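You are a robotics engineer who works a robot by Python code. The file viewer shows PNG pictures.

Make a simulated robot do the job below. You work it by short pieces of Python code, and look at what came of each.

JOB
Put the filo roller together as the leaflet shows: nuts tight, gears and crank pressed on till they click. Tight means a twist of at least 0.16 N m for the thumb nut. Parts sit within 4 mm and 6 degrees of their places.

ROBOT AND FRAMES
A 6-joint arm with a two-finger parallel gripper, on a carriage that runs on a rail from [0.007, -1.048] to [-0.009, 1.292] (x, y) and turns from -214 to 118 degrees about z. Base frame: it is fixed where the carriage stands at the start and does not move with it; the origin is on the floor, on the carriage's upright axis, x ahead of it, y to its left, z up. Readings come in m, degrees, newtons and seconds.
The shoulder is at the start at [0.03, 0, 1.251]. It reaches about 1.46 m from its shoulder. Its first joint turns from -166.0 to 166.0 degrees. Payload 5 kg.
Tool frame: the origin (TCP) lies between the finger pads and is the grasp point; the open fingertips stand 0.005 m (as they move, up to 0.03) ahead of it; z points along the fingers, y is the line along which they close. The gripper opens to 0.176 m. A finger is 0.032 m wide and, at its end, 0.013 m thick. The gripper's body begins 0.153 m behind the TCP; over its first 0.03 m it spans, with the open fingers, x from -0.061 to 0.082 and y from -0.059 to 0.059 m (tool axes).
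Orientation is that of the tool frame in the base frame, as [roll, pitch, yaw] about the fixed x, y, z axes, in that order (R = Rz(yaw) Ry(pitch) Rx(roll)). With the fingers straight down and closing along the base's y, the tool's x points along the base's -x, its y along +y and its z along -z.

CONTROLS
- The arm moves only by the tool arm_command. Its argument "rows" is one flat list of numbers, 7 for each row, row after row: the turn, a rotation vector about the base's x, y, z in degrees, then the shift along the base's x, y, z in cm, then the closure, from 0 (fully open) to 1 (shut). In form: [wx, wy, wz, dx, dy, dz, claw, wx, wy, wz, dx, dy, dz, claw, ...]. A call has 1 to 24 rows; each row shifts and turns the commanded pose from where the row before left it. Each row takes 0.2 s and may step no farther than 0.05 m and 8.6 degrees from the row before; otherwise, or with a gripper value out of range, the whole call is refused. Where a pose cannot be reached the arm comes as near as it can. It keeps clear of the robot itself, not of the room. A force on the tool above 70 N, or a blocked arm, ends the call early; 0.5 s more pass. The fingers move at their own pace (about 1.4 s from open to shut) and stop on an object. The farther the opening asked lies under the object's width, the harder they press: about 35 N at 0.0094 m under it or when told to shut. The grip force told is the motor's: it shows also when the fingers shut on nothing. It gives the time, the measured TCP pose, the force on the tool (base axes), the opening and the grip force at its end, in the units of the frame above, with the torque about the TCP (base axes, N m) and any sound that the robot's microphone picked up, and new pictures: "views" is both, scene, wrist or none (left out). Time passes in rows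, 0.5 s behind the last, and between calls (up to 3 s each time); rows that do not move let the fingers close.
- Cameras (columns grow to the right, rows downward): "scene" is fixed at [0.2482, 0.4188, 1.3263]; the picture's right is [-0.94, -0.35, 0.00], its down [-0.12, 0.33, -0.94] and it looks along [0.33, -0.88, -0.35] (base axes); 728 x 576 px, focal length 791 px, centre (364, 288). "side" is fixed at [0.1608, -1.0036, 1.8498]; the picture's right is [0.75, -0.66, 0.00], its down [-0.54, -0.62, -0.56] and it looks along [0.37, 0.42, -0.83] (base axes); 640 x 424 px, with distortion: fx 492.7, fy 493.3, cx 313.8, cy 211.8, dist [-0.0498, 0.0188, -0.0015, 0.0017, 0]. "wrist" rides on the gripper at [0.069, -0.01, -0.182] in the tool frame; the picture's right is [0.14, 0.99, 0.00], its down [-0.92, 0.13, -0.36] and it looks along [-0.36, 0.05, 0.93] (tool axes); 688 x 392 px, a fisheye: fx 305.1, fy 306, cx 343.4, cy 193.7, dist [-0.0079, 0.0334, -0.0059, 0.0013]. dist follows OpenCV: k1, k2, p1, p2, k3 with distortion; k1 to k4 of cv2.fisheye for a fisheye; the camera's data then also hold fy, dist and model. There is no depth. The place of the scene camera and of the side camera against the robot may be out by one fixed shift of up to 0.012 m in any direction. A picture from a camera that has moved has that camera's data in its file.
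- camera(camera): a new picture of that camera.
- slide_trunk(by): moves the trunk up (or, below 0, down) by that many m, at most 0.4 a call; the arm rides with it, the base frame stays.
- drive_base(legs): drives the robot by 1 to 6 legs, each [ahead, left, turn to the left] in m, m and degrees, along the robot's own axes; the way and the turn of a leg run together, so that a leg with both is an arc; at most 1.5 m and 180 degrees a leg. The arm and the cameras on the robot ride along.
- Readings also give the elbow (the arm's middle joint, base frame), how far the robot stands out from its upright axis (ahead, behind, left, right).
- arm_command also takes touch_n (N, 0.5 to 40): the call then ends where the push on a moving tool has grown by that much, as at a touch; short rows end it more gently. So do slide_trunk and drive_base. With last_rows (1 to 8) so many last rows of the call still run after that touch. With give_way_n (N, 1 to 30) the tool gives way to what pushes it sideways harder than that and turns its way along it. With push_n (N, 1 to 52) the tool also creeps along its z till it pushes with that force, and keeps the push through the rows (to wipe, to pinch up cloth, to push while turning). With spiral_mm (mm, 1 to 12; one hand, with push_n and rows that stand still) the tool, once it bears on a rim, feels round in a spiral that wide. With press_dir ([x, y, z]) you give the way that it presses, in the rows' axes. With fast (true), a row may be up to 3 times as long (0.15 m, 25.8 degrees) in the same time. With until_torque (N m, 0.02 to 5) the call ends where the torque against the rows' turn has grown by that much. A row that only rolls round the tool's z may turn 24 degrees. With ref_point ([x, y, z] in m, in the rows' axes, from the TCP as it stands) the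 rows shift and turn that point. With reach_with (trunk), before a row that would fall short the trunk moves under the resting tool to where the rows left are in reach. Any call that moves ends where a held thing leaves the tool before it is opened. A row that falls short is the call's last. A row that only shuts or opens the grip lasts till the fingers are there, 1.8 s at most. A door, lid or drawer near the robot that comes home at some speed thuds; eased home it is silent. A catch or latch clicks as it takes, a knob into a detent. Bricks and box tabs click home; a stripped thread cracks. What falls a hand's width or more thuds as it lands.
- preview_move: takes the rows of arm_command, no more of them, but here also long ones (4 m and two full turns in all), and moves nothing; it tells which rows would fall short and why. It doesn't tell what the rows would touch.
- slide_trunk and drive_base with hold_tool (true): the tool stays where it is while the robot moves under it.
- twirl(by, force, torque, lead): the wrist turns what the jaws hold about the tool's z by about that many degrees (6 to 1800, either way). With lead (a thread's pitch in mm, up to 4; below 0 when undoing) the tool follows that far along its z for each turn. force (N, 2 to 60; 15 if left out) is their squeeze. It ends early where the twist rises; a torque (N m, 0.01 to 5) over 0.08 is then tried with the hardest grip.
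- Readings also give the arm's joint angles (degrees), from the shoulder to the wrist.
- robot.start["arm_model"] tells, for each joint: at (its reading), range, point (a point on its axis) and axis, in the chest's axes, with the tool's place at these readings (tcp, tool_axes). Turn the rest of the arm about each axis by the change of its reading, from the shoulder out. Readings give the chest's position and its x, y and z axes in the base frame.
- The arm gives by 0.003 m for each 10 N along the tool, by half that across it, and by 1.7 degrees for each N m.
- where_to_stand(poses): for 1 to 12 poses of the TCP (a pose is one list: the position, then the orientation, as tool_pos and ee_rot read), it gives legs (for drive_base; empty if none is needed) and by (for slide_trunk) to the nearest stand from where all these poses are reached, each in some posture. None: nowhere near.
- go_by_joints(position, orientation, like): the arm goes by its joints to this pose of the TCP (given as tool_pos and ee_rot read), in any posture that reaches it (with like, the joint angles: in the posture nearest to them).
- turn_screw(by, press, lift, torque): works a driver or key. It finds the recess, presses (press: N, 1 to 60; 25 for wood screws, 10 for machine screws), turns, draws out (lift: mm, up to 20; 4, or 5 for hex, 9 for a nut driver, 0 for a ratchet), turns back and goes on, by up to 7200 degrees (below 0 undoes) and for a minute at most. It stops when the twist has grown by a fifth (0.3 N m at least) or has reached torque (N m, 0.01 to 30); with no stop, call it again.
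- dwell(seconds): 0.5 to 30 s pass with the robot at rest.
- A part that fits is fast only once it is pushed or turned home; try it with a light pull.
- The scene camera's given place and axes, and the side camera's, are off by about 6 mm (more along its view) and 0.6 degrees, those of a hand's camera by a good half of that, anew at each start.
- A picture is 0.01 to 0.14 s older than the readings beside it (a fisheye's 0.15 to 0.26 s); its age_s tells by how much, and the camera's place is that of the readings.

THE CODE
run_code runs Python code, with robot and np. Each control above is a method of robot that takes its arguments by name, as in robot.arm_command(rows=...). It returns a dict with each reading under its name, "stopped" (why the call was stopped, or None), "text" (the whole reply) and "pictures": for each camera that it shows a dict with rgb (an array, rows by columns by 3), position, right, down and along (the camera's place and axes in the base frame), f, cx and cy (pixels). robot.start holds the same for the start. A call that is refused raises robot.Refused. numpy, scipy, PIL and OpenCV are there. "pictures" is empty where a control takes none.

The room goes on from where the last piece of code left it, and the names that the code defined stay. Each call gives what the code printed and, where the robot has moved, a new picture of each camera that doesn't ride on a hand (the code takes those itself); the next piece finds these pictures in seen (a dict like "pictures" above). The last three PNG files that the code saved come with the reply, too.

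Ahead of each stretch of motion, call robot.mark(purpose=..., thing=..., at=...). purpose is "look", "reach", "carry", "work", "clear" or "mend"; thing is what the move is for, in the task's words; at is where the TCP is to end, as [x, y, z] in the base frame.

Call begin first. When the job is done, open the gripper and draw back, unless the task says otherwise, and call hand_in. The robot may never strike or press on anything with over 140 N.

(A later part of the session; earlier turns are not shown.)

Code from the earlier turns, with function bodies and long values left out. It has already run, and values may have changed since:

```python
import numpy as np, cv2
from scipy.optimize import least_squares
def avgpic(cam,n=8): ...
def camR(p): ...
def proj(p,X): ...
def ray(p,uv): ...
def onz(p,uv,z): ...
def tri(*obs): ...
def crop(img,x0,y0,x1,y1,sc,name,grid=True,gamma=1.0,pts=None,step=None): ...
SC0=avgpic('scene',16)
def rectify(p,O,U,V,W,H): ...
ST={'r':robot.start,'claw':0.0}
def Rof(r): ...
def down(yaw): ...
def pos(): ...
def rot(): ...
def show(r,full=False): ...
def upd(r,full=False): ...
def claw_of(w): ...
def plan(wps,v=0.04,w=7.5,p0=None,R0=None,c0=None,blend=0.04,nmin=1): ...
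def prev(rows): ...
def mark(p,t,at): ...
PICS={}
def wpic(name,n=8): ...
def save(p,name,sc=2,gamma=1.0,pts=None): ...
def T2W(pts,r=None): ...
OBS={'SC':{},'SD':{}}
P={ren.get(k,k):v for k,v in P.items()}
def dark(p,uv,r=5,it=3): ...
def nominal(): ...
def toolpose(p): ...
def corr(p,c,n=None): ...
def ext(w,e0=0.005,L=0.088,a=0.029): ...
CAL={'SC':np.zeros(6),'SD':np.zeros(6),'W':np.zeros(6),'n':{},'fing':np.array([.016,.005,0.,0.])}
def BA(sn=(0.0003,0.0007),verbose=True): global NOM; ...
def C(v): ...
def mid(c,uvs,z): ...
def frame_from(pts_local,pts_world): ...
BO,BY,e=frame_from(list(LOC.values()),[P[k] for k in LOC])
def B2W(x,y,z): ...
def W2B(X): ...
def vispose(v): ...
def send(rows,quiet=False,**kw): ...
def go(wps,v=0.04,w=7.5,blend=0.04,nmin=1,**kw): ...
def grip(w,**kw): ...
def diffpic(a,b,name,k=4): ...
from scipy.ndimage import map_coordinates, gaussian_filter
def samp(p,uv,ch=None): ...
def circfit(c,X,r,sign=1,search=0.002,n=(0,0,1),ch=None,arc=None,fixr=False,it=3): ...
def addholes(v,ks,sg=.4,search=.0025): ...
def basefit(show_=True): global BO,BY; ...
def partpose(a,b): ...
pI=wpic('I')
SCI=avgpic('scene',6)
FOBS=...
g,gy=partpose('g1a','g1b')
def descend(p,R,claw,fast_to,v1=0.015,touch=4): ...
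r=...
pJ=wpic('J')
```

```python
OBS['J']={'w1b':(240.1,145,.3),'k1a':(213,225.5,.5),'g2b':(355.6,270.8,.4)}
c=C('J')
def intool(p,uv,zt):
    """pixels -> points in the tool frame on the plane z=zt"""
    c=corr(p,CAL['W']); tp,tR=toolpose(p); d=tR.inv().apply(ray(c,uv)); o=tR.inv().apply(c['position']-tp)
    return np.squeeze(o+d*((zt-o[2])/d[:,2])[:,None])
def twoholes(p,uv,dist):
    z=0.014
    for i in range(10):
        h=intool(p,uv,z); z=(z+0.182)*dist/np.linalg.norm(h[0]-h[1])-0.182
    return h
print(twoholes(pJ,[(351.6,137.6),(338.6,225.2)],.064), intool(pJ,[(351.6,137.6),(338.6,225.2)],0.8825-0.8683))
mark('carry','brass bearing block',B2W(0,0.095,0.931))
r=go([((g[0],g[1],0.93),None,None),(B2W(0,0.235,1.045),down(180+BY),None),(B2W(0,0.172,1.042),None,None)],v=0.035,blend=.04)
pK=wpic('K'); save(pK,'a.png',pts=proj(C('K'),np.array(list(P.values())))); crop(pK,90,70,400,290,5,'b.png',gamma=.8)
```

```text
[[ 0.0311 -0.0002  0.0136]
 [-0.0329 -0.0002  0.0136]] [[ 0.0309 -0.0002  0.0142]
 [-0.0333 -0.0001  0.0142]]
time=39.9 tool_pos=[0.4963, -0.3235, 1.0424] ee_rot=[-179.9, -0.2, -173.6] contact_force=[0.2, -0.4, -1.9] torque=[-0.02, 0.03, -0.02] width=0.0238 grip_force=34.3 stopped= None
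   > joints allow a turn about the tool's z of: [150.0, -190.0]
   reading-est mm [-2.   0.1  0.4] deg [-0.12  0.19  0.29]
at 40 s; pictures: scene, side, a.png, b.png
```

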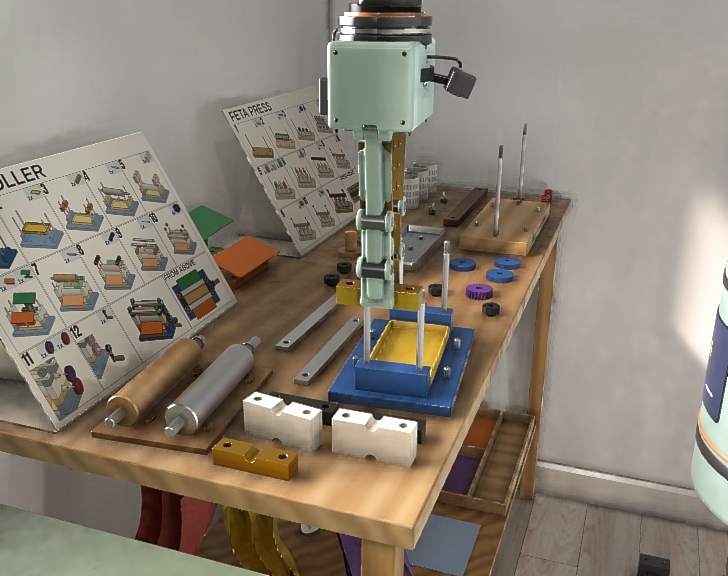

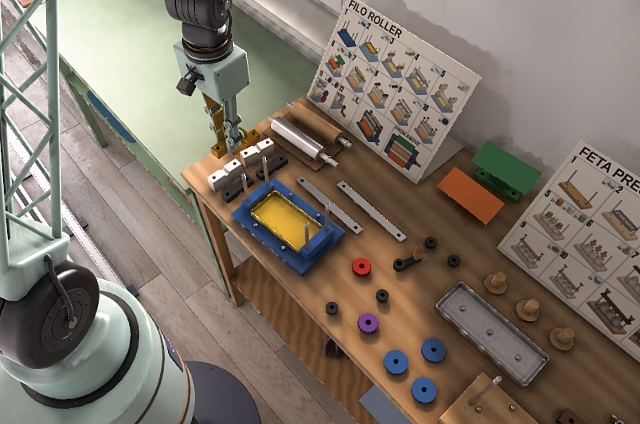

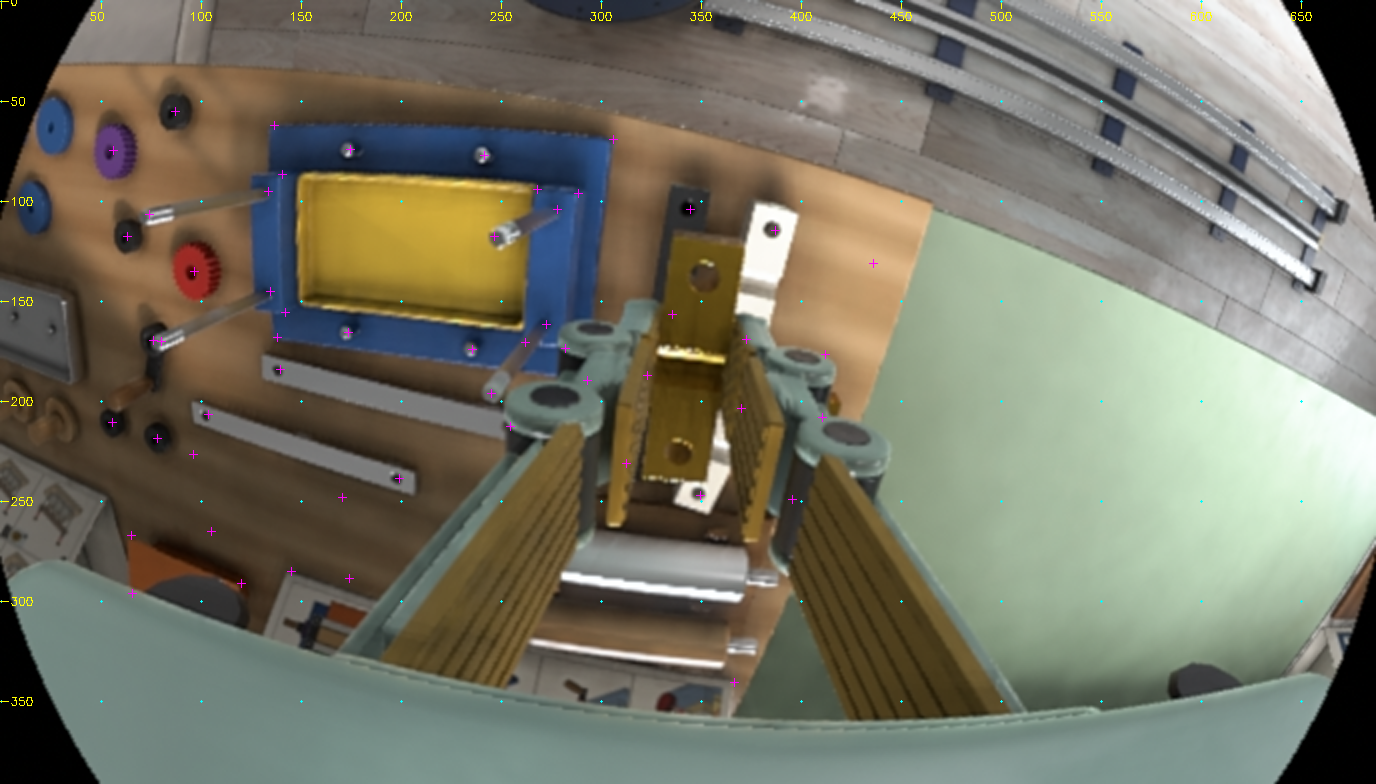

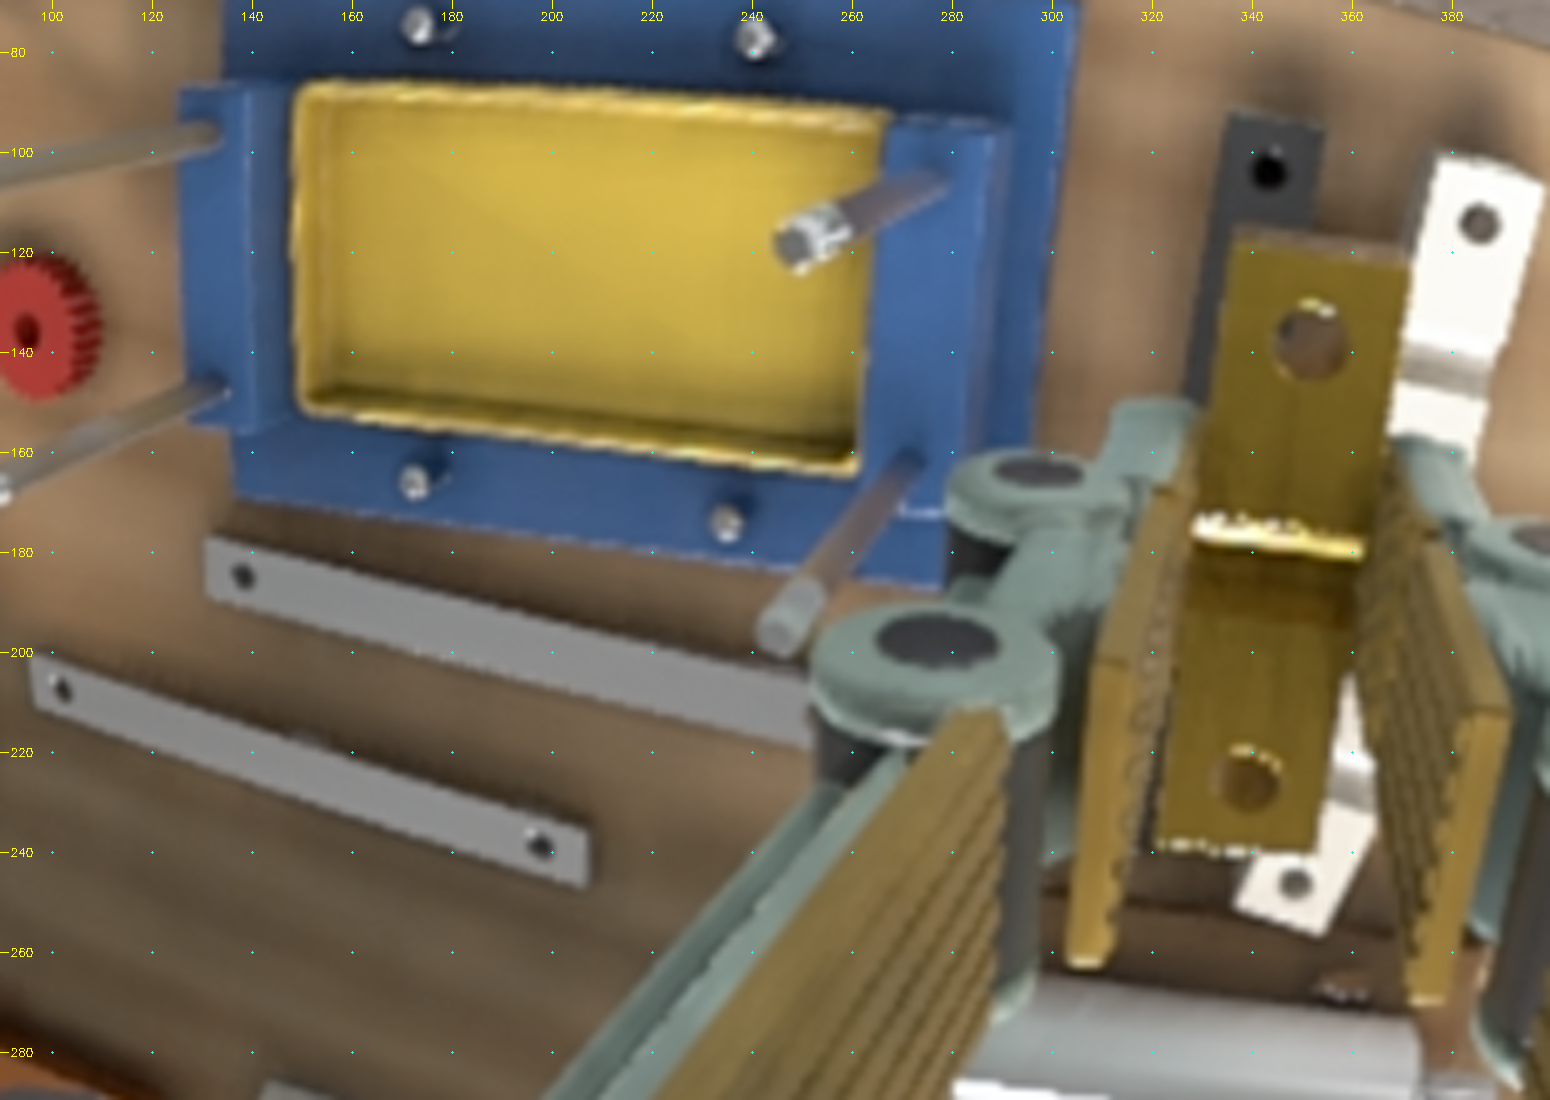

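```python
def bright(p,uv,r=5):
    q={'rgb':255-p['rgb'].min(2,keepdims=True).repeat(3,2)}; return dark(q,uv,r)
OBS['K']={'studB':(247.8,118.9,.4),'studA':(245.3,196.5,.4),'pin3':(173.2,74.6,.5),'pin2':(240.3,77.4,.5),'pin4':(172.5,166.2,.5),'pin1':(234.9,174.3,.5),
'ped2':(139.5,86.5,.8),'ped1':(140,156,.8),'ped4':(267.5,93,.8),'ped6':(288.5,95.3,.8),'basec3':(136.2,169,.8)}
for k,(uv,rr) in {'b1b':((138.3,184.8),4),'b2b':((102,207.5),4),'b2a':((197.6,238.5),4),'red':((95,136),5),'k1b':((343.3,103.9),5),'w1b':((385.5,114.2),6),'w2a':((348.6,246.2),5)}.items():
    OBS['K'][k]=(*dark(pK,uv,rr),.4)
for v,k in(('B','studA'),('B','studB'),('I','studA'),('I','studB')): OBS[v][k]=OBS[v][k][:2]+(2.0,)
BA(sn=(0.0009,0.0012)); basefit()
tp,tR=vispose('K'); print(W2B(tp),tR.as_euler('xyz',degrees=True))
print('studs from K',W2B(onz(C('K'),[(247.8,118.9),(245.3,196.5)],P['studA'][2])))
print(twoholes(pK,[(351.8,137.7),(338.8,225.2)],.064))
```

```text
SC [-0.0044 -0.0057 -0.0068 -0.0017  0.0062 -0.0044]
SD [-0.0091 -0.0041 -0.0027 -0.0078  0.0014  0.0057]
W [-0.0007 -0.0007 -0.     -0.0084 -0.0013  0.    ]
fing [0.0161 0.0048 0.001  0.0022]
sdW [0.0004 0.0008 0.0017 0.0015 0.0014 0.0014] sd pt [0.0007 0.0007 0.0019]
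SC rms 0.27 {} 
SD rms 0.32 {} 
B rms 0.31 {} [ 0.0005 -0.0004  0.0004 -0.0013 -0.001   0.0006]
A rms 0.16 {} [0.     0.0004 0.0006 0.0007 0.0003 0.0024]
C rms 0.38 {'tray3': [1.3, 0.2]} [-0.0004  0.0006  0.0012  0.0007  0.0006 -0.0003]
D rms 0.1 {} [ 0.0005  0.0004 -0.0002  0.0002 -0.0004 -0.0004]
E rms 0.15 {} [ 0.0007  0.0004 -0.0023 -0.     -0.0006 -0.0001]
F rms 0.1 {} [-0.0003 -0.0002 -0.0012 -0.0002 -0.0002 -0.0001]
G rms 0.31 {'basec4': [0.4, -1.3]} [-0.0016 -0.0004 -0.0003 -0.      0.0009  0.0006]
H rms 0.28 {} [-0.0006 -0.0003  0.0001 -0.0002  0.0002  0.0004]
I rms 0.51 {'studB': [2.5, 0.0]} [ 0.0017  0.0001  0.0011 -0.0016 -0.0007 -0.0007]
J rms 0.06 {} [-0.0006 -0.0011  0.0003 -0.0003  0.0001 -0.0001]
K rms 0.34 {} [ 0.0002  0.0006 -0.0002  0.003   0.0002 -0.001 ]
f rms 0.82 {('B', 'B', -1, -1): [0.3, -2.3], ('B', 'SC', 1, -1): [-1.2, -0.1], ('E', 'E', -1, 1): [1.7, 0.1], ('E', 'E', 1, -1): [-2.2, -0.5], ('I', 'I', 1, -1): [1.4, 1.5], ('I', 'I', -1, -1): [1.4, -0.2], ('I', 'I', -1, 1): [-1.4, -0.3], ('I', 'SC', 1, -1): [1.3, -0.4]} 
base [ 0.5167 -0.4946] 6.086809548602189 {'studA': [0.3, 0.5], 'studB': [0.5, -0.3], 'studC': [0.0, 0.3], 'studD': [-0.5, 0.3], 'pin1': [0.1, 0.0], 'pin2': [-0.1, -0.0], 'pin3': [-0.3, -0.0], 'pin4': [0.0, -0.1], 'basec1': [0.0, 0.1], 'basec2': [0.5, -0.3], 'basec3': [0.3, -0.6], 'basec4': [-0.5, 0.2], 'ped1': [-0.2, -0.4], 'ped2': [-0.1, -0.7], 'ped3': [-0.2, 0.3], 'ped4': [0.2, 0.8]} 0.9992319782303853 0.87897941939494 0.8563187699633745
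[-0.0011  0.1735  1.0419] [ 179.864    -0.1999 -173.6558]
studs from K [[-0.0314  0.0947  0.9992]
 [ 0.0323  0.0956  0.9992]]
[[ 0.031  -0.0001  0.0138]
 [-0.033  -0.0001  0.0138]]
at 40 s; pictures: none, as the robot has not moved
```

```python
LM={k:.0045 for k in('b1a','b1b','b2a','b2b','w1a','w1b','w2a','w2b','k1a','k1b','k2a','k2b','g2a','g2b')}
LM.update(red=.006,purple=.006,crankhub=.006,pin1=-.004,pin2=-.004,pin3=-.004,pin4=-.004)
def handmask(p):
    """rough mask of the hand in the wrist picture"""
    m=np.zeros(p['rgb'].shape[:2],np.uint8); c=corr(p,CAL['W']); tp,tR=toolpose(p); w=p['w']; e=ext(w)+.002
    for s in(1,-1):
        for box in([(x,s*y,z) for x in(-.018,.018) for y in(w/2-.001,w/2+.015) for z in(e,e-.04)],
                   [(x,s*y,z) for x in(-.022,.022) for y in(w/2-.001,w/2+.028) for z in(e-.034,e-.11)],
                   [(x,s*y,e-.10) for x in(-.019,.019) for y in(w/2-.001,w/2+.028)]+[(x,s*y,-.15) for x in(-.019,.019) for y in(.03,.058)]):
            uv=proj(c,tp+tR.apply(box)); cv2.fillConvexPoly(m,cv2.convexHull(uv.astype(np.int32)),1)
    cv2.fillPoly(m,[np.array([(0,275),(35,277),(110,283),(130,312),(250,340),(400,357),(560,350),(590,328),(688,330),(688,392),(0,392)],np.int32)],1)
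    return m
def detect(p,c,k):
    X=P[k]; uv=proj(c,X)[0]; rad=abs(LM[k]); rp=rad*305/np.linalg.norm(X-c['position']); rr=int(np.ceil(rp*1.15+1.8))
    q=dark(p,uv,rr,5) if LM[k]>0 else bright(p,uv,rr); g=p['rgb'].astype(float).max(2) if LM[k]>0 else 255-p['rgb'].astype(float).min(2)
    a=np.linspace(0,2*np.pi,16,endpoint=False); ring=map_coordinates(g,[q[1]+(rp*1.2+1)*np.sin(a),q[0]+(rp*1.2+1)*np.cos(a)],order=1,mode='nearest')
    ins=map_coordinates(g,[q[1]+.3*rp*np.sin(a),q[0]+.3*rp*np.cos(a)],order=1,mode='nearest').mean()
    return np.array(q),np.percentile(ring,20)-ins,np.linalg.norm(q-uv)
def localize(v,extra={},skip=(),pr=True,held=None):
    p=PICS[v]; m=handmask(p); n=np.zeros(6)
    if held is not None:
        tp,tR=toolpose(p); cv2.fillConvexPoly(m,cv2.convexHull(proj(corr(p,CAL['W']),tp+tR.apply(held)).astype(np.int32)),1)
    m=cv2.dilate(m,np.ones((7,7),np.uint8))
    for it in range(2):
        c=corr(p,CAL['W'],n); ob=dict(extra)
        for k in LM:
            if k in skip or k in extra: continue
            u,vv=proj(c,P[k])[0]
            if not(8<u<680 and 8<vv<380) or m[int(vv),int(u)] or np.hypot(u-343,vv-194)>345: continue
            q,con,d=detect(p,c,k)
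            if con>12 and d<(4 if it==0 else 1.6): ob[k]=(*q,.4 if LM[k]>0 else .6)
        if not ob: break
        ks=list(ob); o=np.array([ob[k] for k in ks]); X=np.array([P[k] for k in ks])
        f=lambda x:np.r_[((proj(corr(p,CAL['W'],x),X)-o[:,:2])/o[:,2:3]).ravel(),x[:3]/.001,x[3:]/.0013]
        s=least_squares(f,n,loss='soft_l1',x_scale=1e-3); n=s.x
    CAL['n'][v]=n; tp,tR=vispose(v)
    if ob:
        OBS[v]=ob; e=proj(C(v),X)-o[:,:2]
        if pr: print(v,'lm',len(ks),'rms',np.sqrt((e**2).mean()).round(2),{k:x.round(1).tolist() for k,x in zip(ks,e) if np.abs(x).max()>.8},'n',(n*1000).round(1))
    if pr: print('   tcp',tp,'base',W2B(tp),'rpy',tR.as_euler('xyz',degrees=True).round(2),'vis-est mm',((tp-ST['p'])*1000).round(1),np.degrees((tR*ST['R'].inv()).as_rotvec()).round(2))
    return tp,tR
def boxpts(x,y,z): return [(a,b,c) for a in x for b in y for c in z]
BLK=boxpts((-.047,.047),(-.013,.013),(.012,.034))
ST['p'],ST['R']=vispose('K')
r=go([(B2W(-0.0007,0.095,1.042),down(180+BY),None),(B2W(-0.0007,0.095,1.036),None,None)],v=0.02,blend=.005)
pL=wpic('L'); tp,tR=localize('L',held=BLK)
crop(pL,90,50,420,270,4,'a.png',gamma=.8,pts=proj(C('L'),[P[k] for k in OBS['L']]+[P['studA'],P['studB'],P['studC'],P['studD']]))
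crop(avgpic('scene',4),335,250,455,320,10,'b.png')
```

```text
time=41.5 tool_pos=[0.5047, -0.4012, 1.0365] ee_rot=[-179.7, -0.1, -173.6] contact_force=[-0.5, -0.2, -2.4] torque=[-0.04, -0.07, -0.01] width=0.0238 grip_force=34.7 stopped= None
   > joints allow a turn about the tool's z of: [160.0, -180.0]
   reading-est mm [-1.3 -1.   0.5] deg [-0.31  0.07  0.31]
L lm 12 rms 0.38 {'pin2': [-1.0, 0.5]} n [ 1.7 -1.  -0.   0.2 -0.1 -0.4]
   tcp [ 0.5056 -0.4015  1.036 ] base [-0.0013  0.0938  1.036 ] rpy [-179.75   -0.14 -173.8 ] vis-est mm [-0.4 -1.3  0. ] [-0.26  0.11  0.11]
at 41 s; pictures: scene, side, a.png, b.png
```

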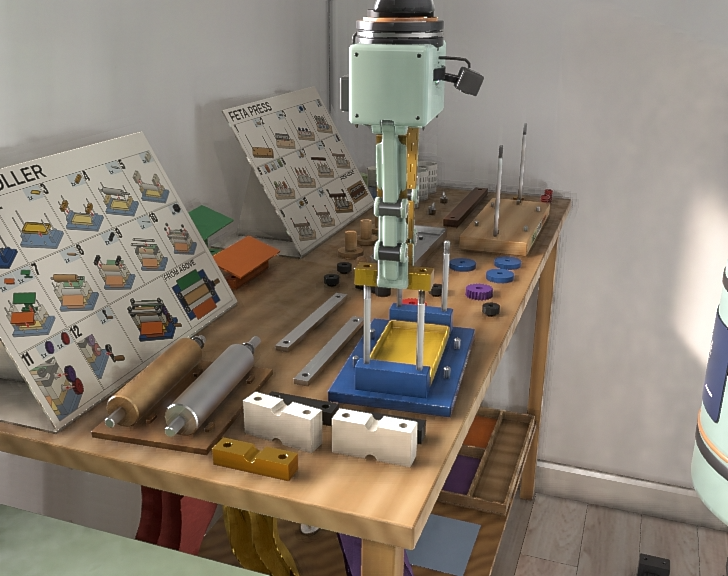

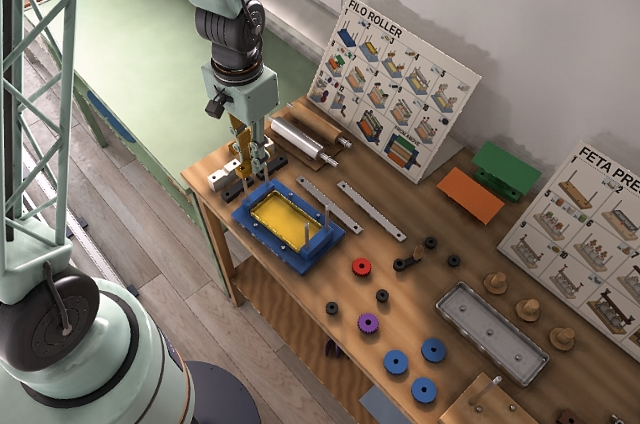

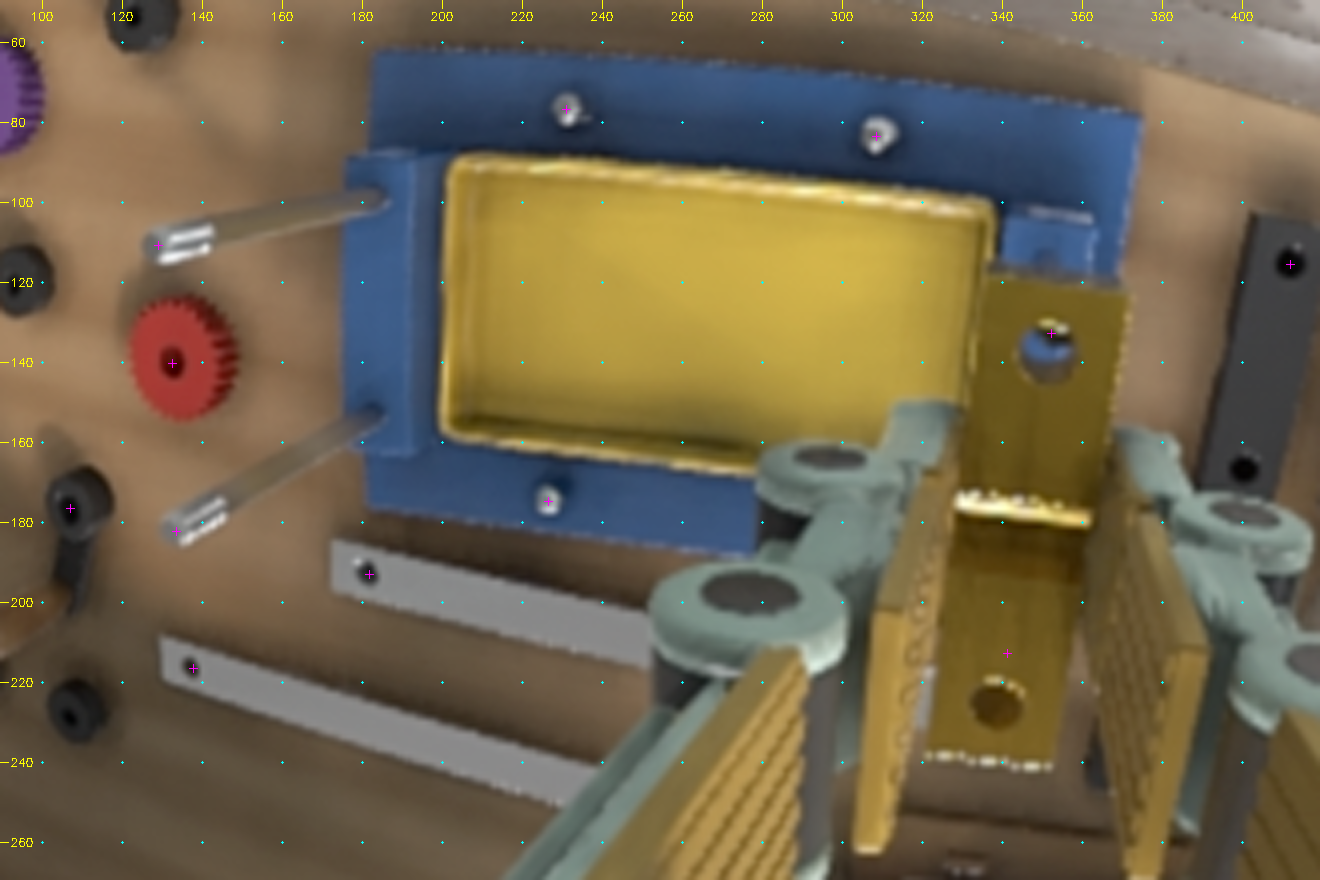

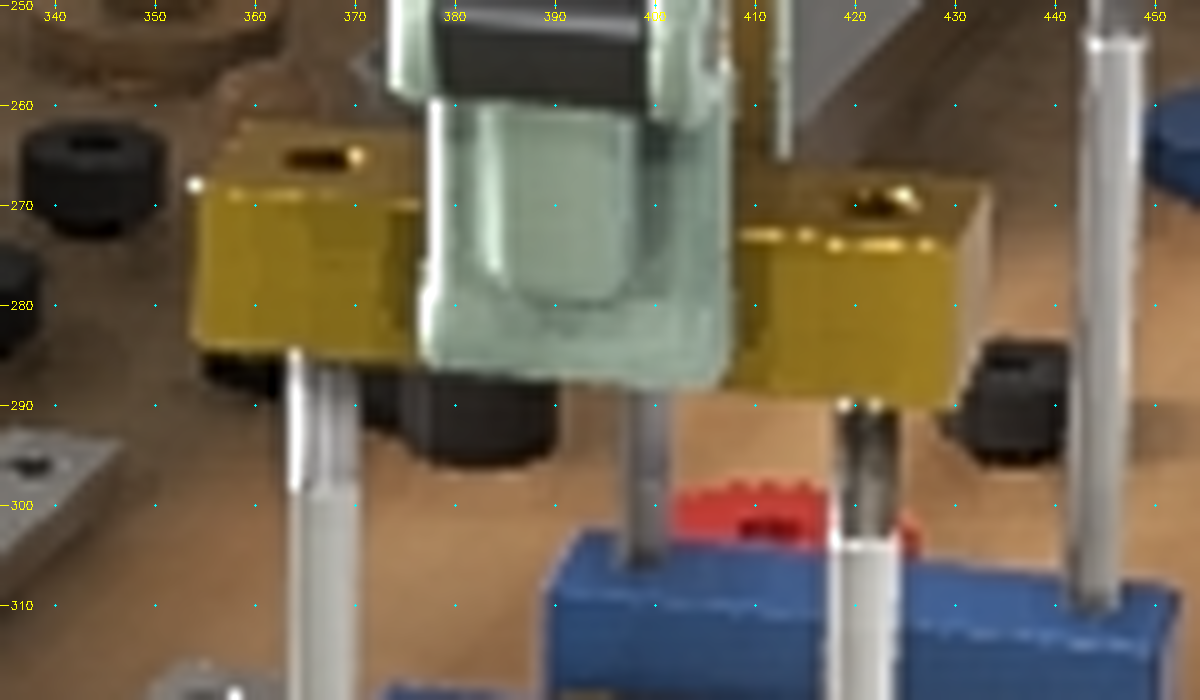

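```python
def rows_to(p,R,steps,claw=None):
    """first row takes the sideways correction; then straight down in the given steps"""
    claw=ST['claw'] if claw is None else claw; d=np.array(p,float)-ST['p']; w=np.degrees((R*ST['R'].inv()).as_rotvec())
    rows=[np.r_[w,100*d[0],100*d[1],0,claw]]; z=-d[2]; i=0
    while z>1e-6:
        s=min(steps[min(i,len(steps)-1)],z); z-=s; i+=1
        if i==1: rows[0][5]=-100*s
        else: rows.append(np.r_[0,0,0,0,0,-100*s,claw])
    return np.array(rows)
ST['p'],ST['R']=tp,tR
mark('carry','brass bearing block',B2W(0,0.095,0.931))
r=send(rows_to(B2W(-0.0007,0.095,0.927),down(180+BY),[.001,.002,.002,.002,.003,.005,.01]),touch_n=6)
```

```text
time=42.9 tool_pos=[0.5051, -0.3982, 1.0315] ee_rot=[-180.0, 0.2, -174.0] contact_force=[-2.0, 0.2, -3.9] torque=[-0.01, 0.08, 0.0] width=0.0238 grip_force=34.0 stopped= stopped in row 5: the force on the tool changed by as much as was asked; the commanded pose now lies on the row's line, as far along as the tool got
   > joints allow a turn about the tool's z of: [160.0, -180.0]
   > stopped in row 5: the force on the tool changed by as much as was asked; the commanded pose now lies on the row's line, as far along as the tool got
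   reading-est mm [0. 0. 0.] deg [0. 0. 0.]
at 43 s; pictures: scene, side
```

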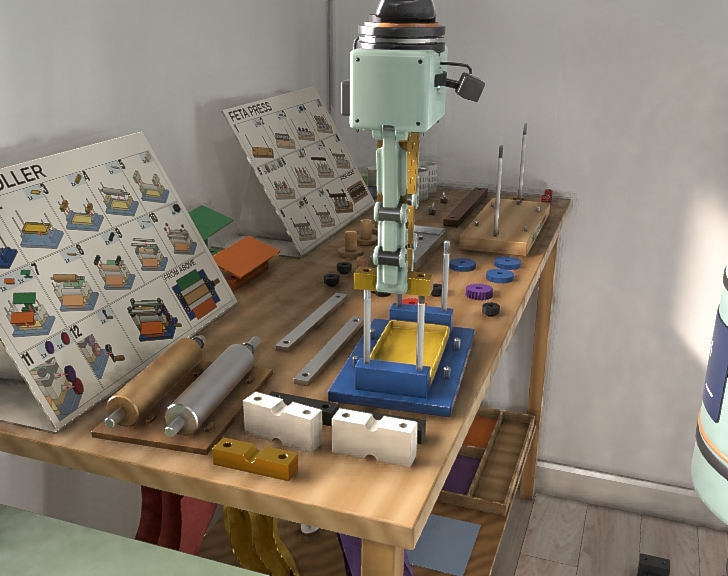

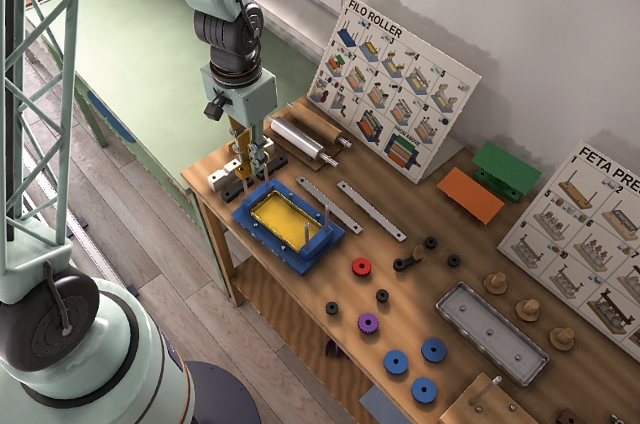

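```python
pM=wpic('M'); tp,tR=localize('M',held=BLK)
a=pL['rgb'][110:250,315:385]; b=pM['rgb'][110:250,315:385]
crop(np.hstack([a,b]),0,0,140,140,8,'a.png',gamma=.8,grid=False)
crop(avgpic('scene',4),335,250,455,320,10,'b.png')
print(proj(C('M'),[P['studA'],P['studB']]))
```

```text
M lm 12 rms 0.29 {} n [ 0.9 -2.9  0.1 -1.7 -0.3 -0.6]
   tcp [ 0.5062 -0.4001  1.0316] base [-0.0005  0.0951  1.0316] rpy [ 179.98    0.16 -174.03] vis-est mm [ 1.1 -1.9  0.1] [ 0.02  0.05 -0.03]
[[339.9106 213.831 ]
 [350.6113 132.4818]]
at 43 s; pictures: a.png, b.png
```

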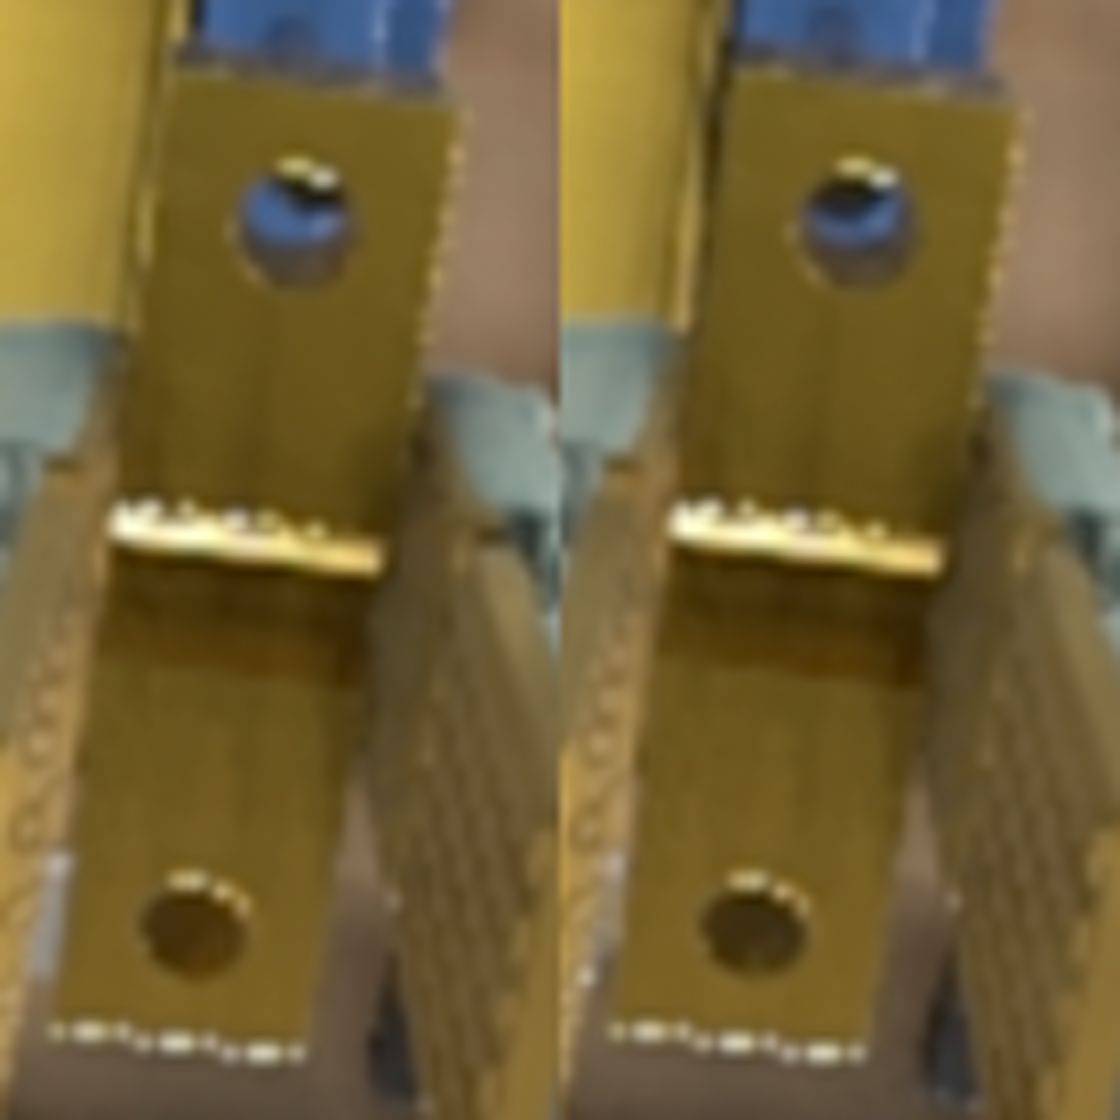

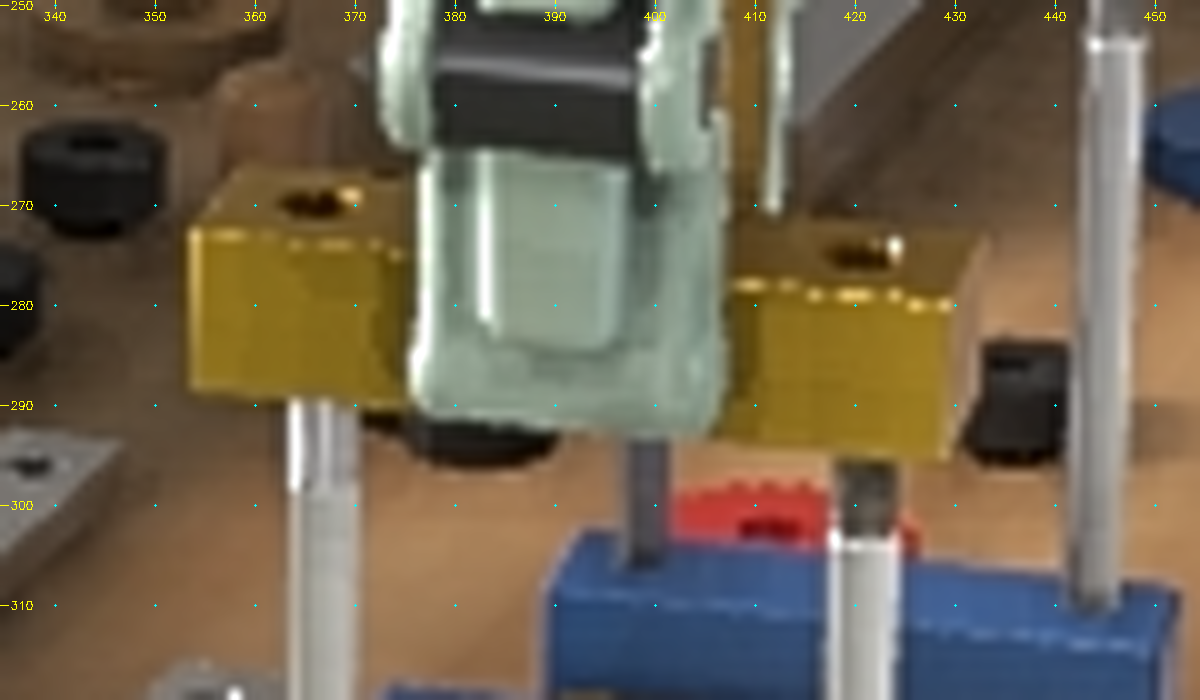

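```python
ST['p'],ST['R']=tp,tR
r=send(rows_to(B2W(-0.0012,0.0951,0.927),down(180+BY),[.0005,.002,.002,.003,.005,.01]),touch_n=8)
```

```text
time=44.9 tool_pos=[0.5059, -0.3992, 1.0155] ee_rot=[-180.0, 0.1, -174.0] contact_force=[-0.1, -0.4, -3.7] torque=[0.02, -0.03, -0.04] width=0.0238 grip_force=34.4 stopped= stopped in row 6: the force on the tool changed by as much as was asked; the commanded pose now lies on the row's line, as far along as the tool got
   > joints allow a turn about the tool's z of: [160.0, -180.0]
   > stopped in row 6: the force on the tool changed by as much as was asked; the commanded pose now lies on the row's line, as far along as the tool got
   reading-est mm [0. 0. 0.] deg [0. 0. 0.]
at 45 s; pictures: scene, side
```

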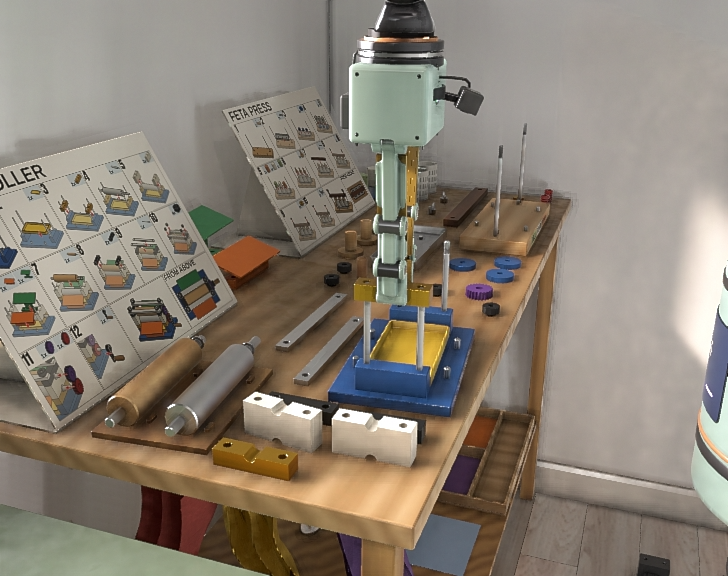

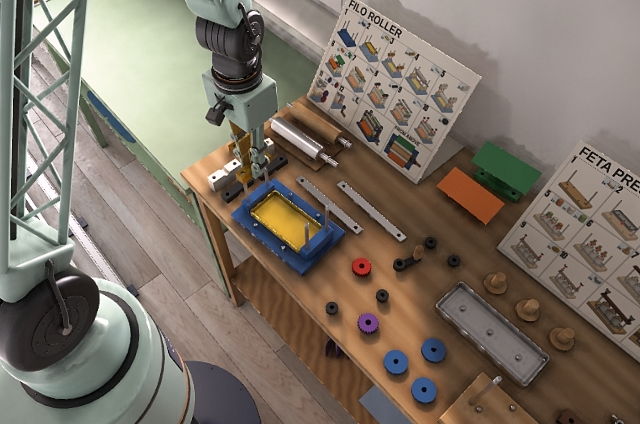

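```python
pN=wpic('N'); tp,tR=localize('N',held=BLK)
crop(pN,315,110,385,250,9,'a.png',gamma=.8,pts=proj(C('N'),[P['studA'],P['studB']]))
crop(SC0,355,275,435,320,16,'b.png')
```

```text
N lm 12 rms 0.3 {} n [ 1.2 -1.1  0.5 -2.1 -0.2 -0.5]
   tcp [ 0.5059 -0.3998  1.0173] base [-0.0007  0.0954  1.0173] rpy [-179.92    0.11 -174.08] vis-est mm [-0.  -0.6  1.8] [-0.08 -0.02 -0.08]
at 45 s; pictures: a.png, b.png
```

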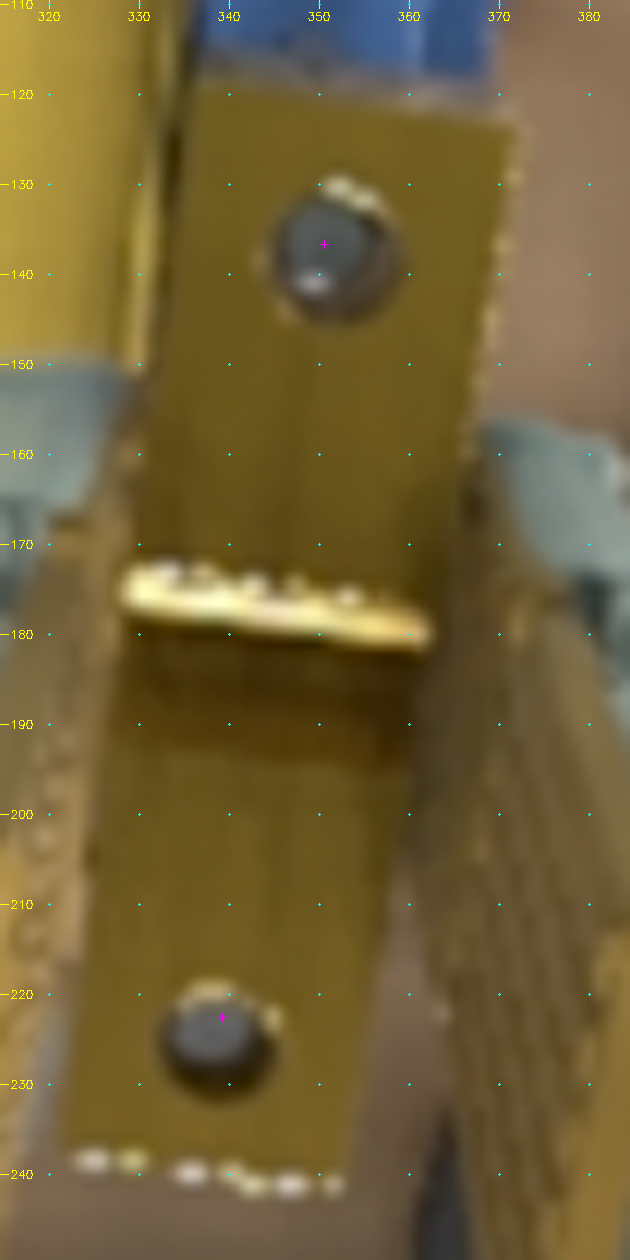

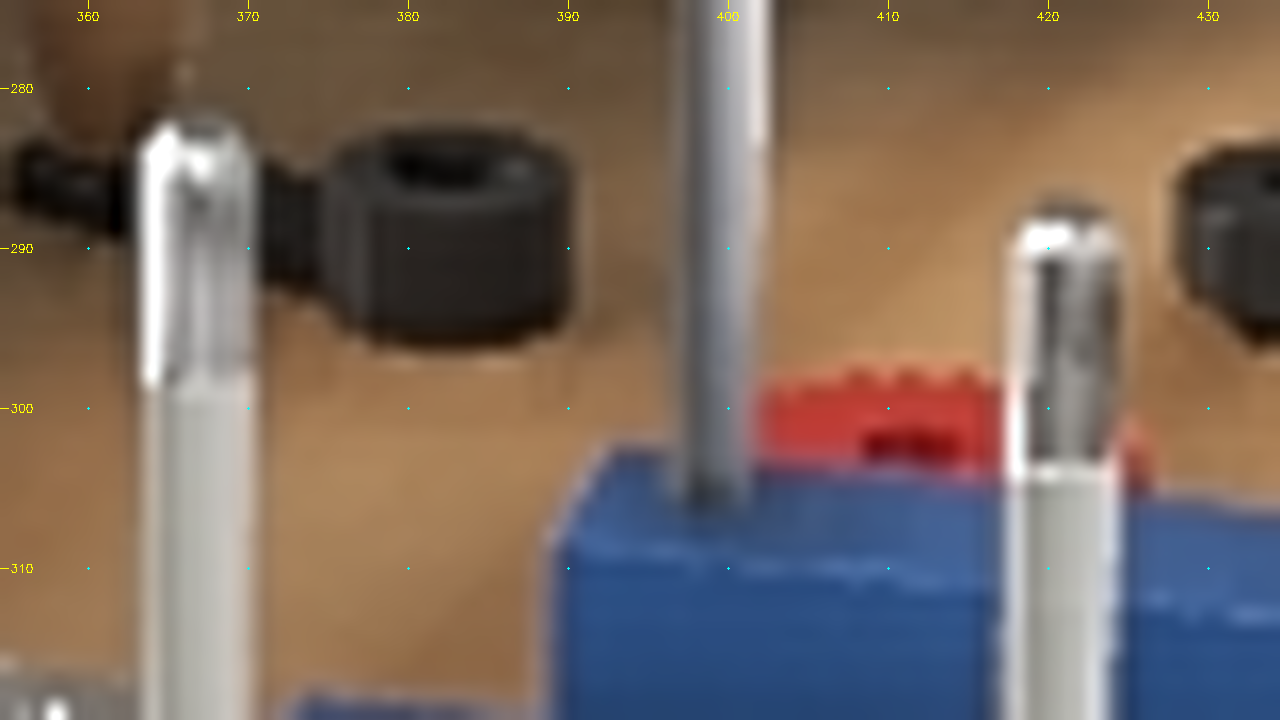

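```python
ST['p'],ST['R']=tp,tR
r=send(rows_to(B2W(-0.0008,0.0947,0.927),down(180+BY),[.0005,.002,.003,.005,.01]),touch_n=10)
```

```text
time=46.4 tool_pos=[0.5054, -0.4006, 1.0145] ee_rot=[-180.0, 0.1, -173.9] contact_force=[1.1, 0.5, -2.7] torque=[-0.08, 0.1, -0.03] width=0.0238 grip_force=34.7 stopped= stopped in row 5: the force on the tool changed by as much as was asked; the commanded pose now lies on the row's line, as far along as the tool got
   > joints allow a turn about the tool's z of: [160.0, -180.0]
   > stopped in row 5: the force on the tool changed by as much as was asked; the commanded pose now lies on the row's line, as far along as the tool got
   reading-est mm [0. 0. 0.] deg [0. 0. 0.]
at 46 s; pictures: scene, side
```

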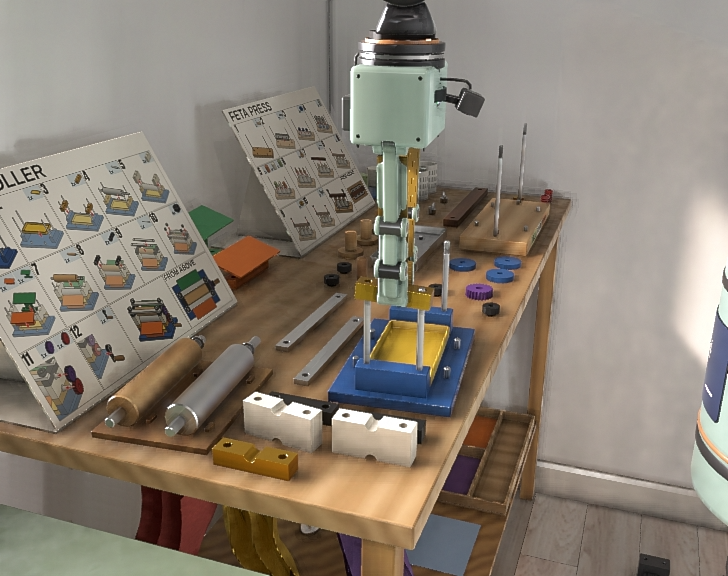

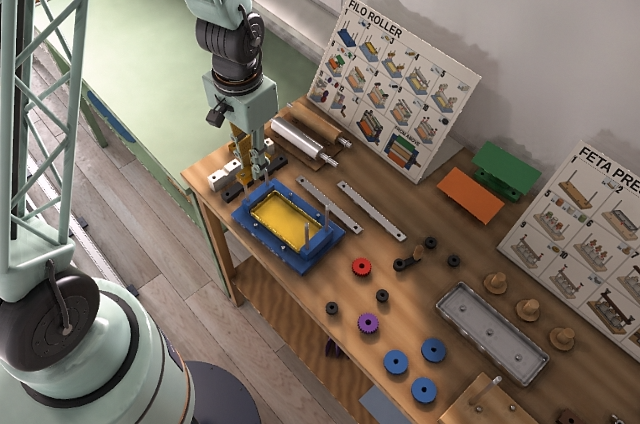

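```python
pO=wpic('O'); tp,tR=localize('O',held=BLK)
crop(np.hstack([pN['rgb'][110:250,315:385],pO['rgb'][110:250,315:385]]),0,0,140,140,8,'a.png',gamma=.8,grid=False)
SCO=avgpic('scene',6); crop(SCO,345,265,445,325,14,'b.png')
```

```text
O lm 12 rms 0.27 {} n [ 1.5 -1.8  3.7 -1.5 -1.1 -3.1]
   tcp [ 0.5058 -0.4013  1.0172] base [-0.001   0.0939  1.0172] rpy [-179.96    0.08 -174.07] vis-est mm [ 0.4 -0.7  2.7] [-0.05  0.01 -0.17]
at 46 s; pictures: a.png, b.png
```

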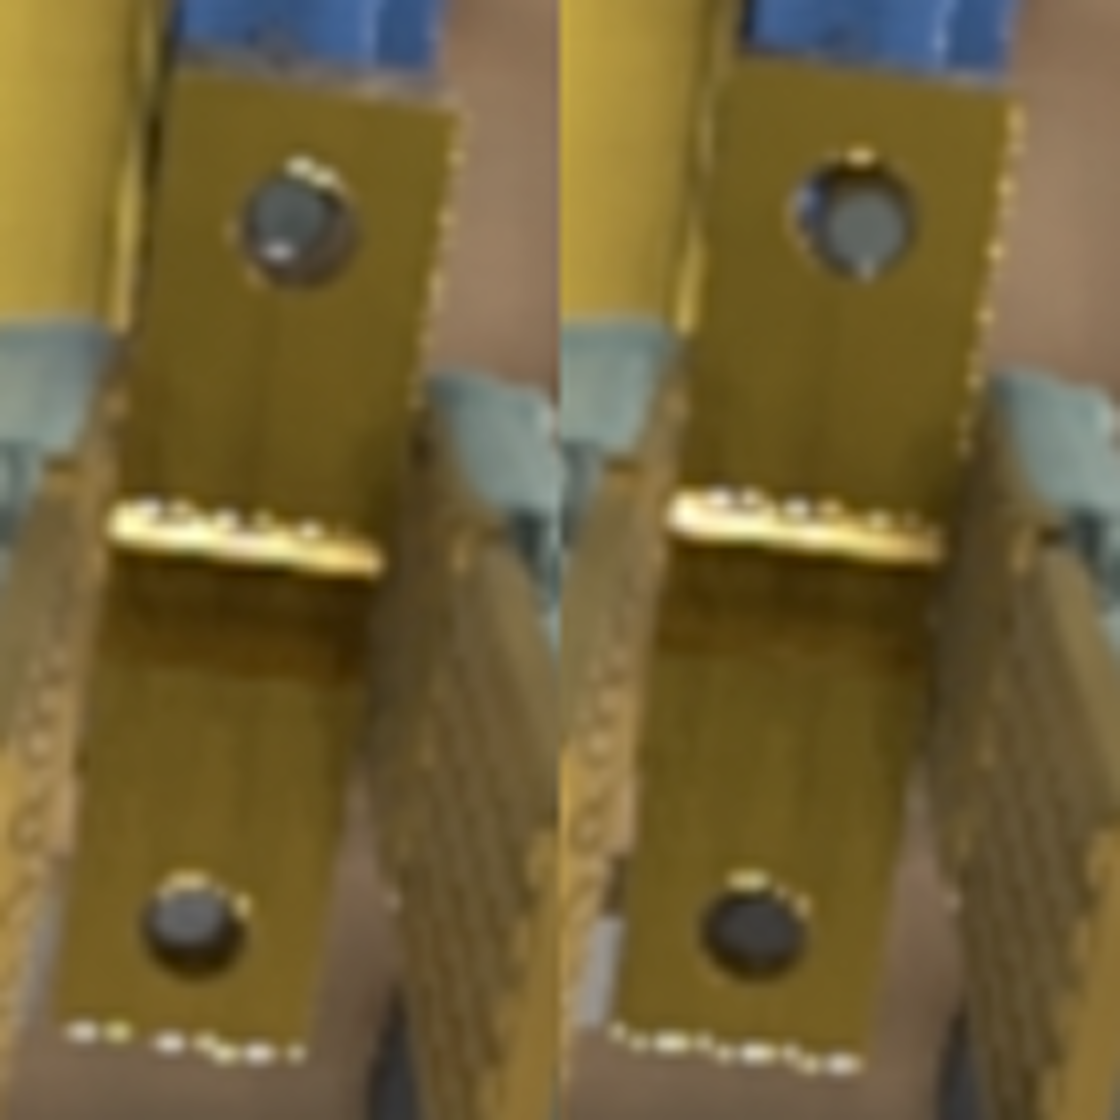

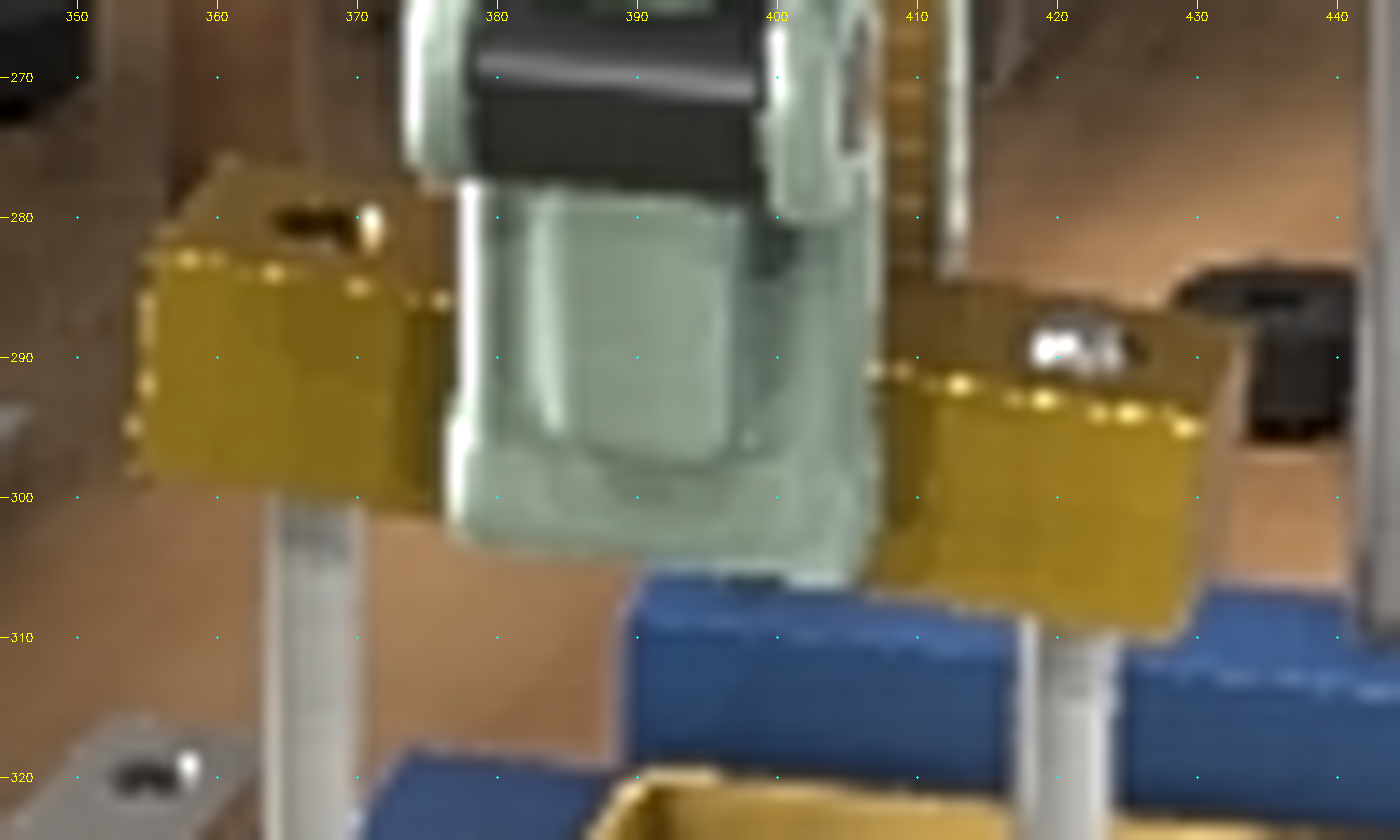

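```python
crop(pO,335,122,370,152,30,'a.png',gamma=.7,step=5); crop(pO,322,211,357,241,30,'b.png',gamma=.7,step=5)
cS=C(SCO)
for nm,(w,s_) in {'B':((351.8,136.7),(422.6,289.2)),'A':((338.8,226.1),(368,280.4))}.items():
    X,e=tri((C('O'),w),(cS,s_)); print(nm,W2B(X),e)
print(W2B(onz(C('O'),[(353.2,138.2)],P['studA'][2])))
```

```text
B [-0.0329  0.0939  0.9989] [array([ 0.1, -1.6]), array([-0.9, -0.2])]
A [0.0314 0.0938 1.0036] [array([ 0.1, -1.5]), array([-0.8, -0.5])]
[-0.031   0.0951  0.9992]
at 46 s; pictures: a.png, b.png
```

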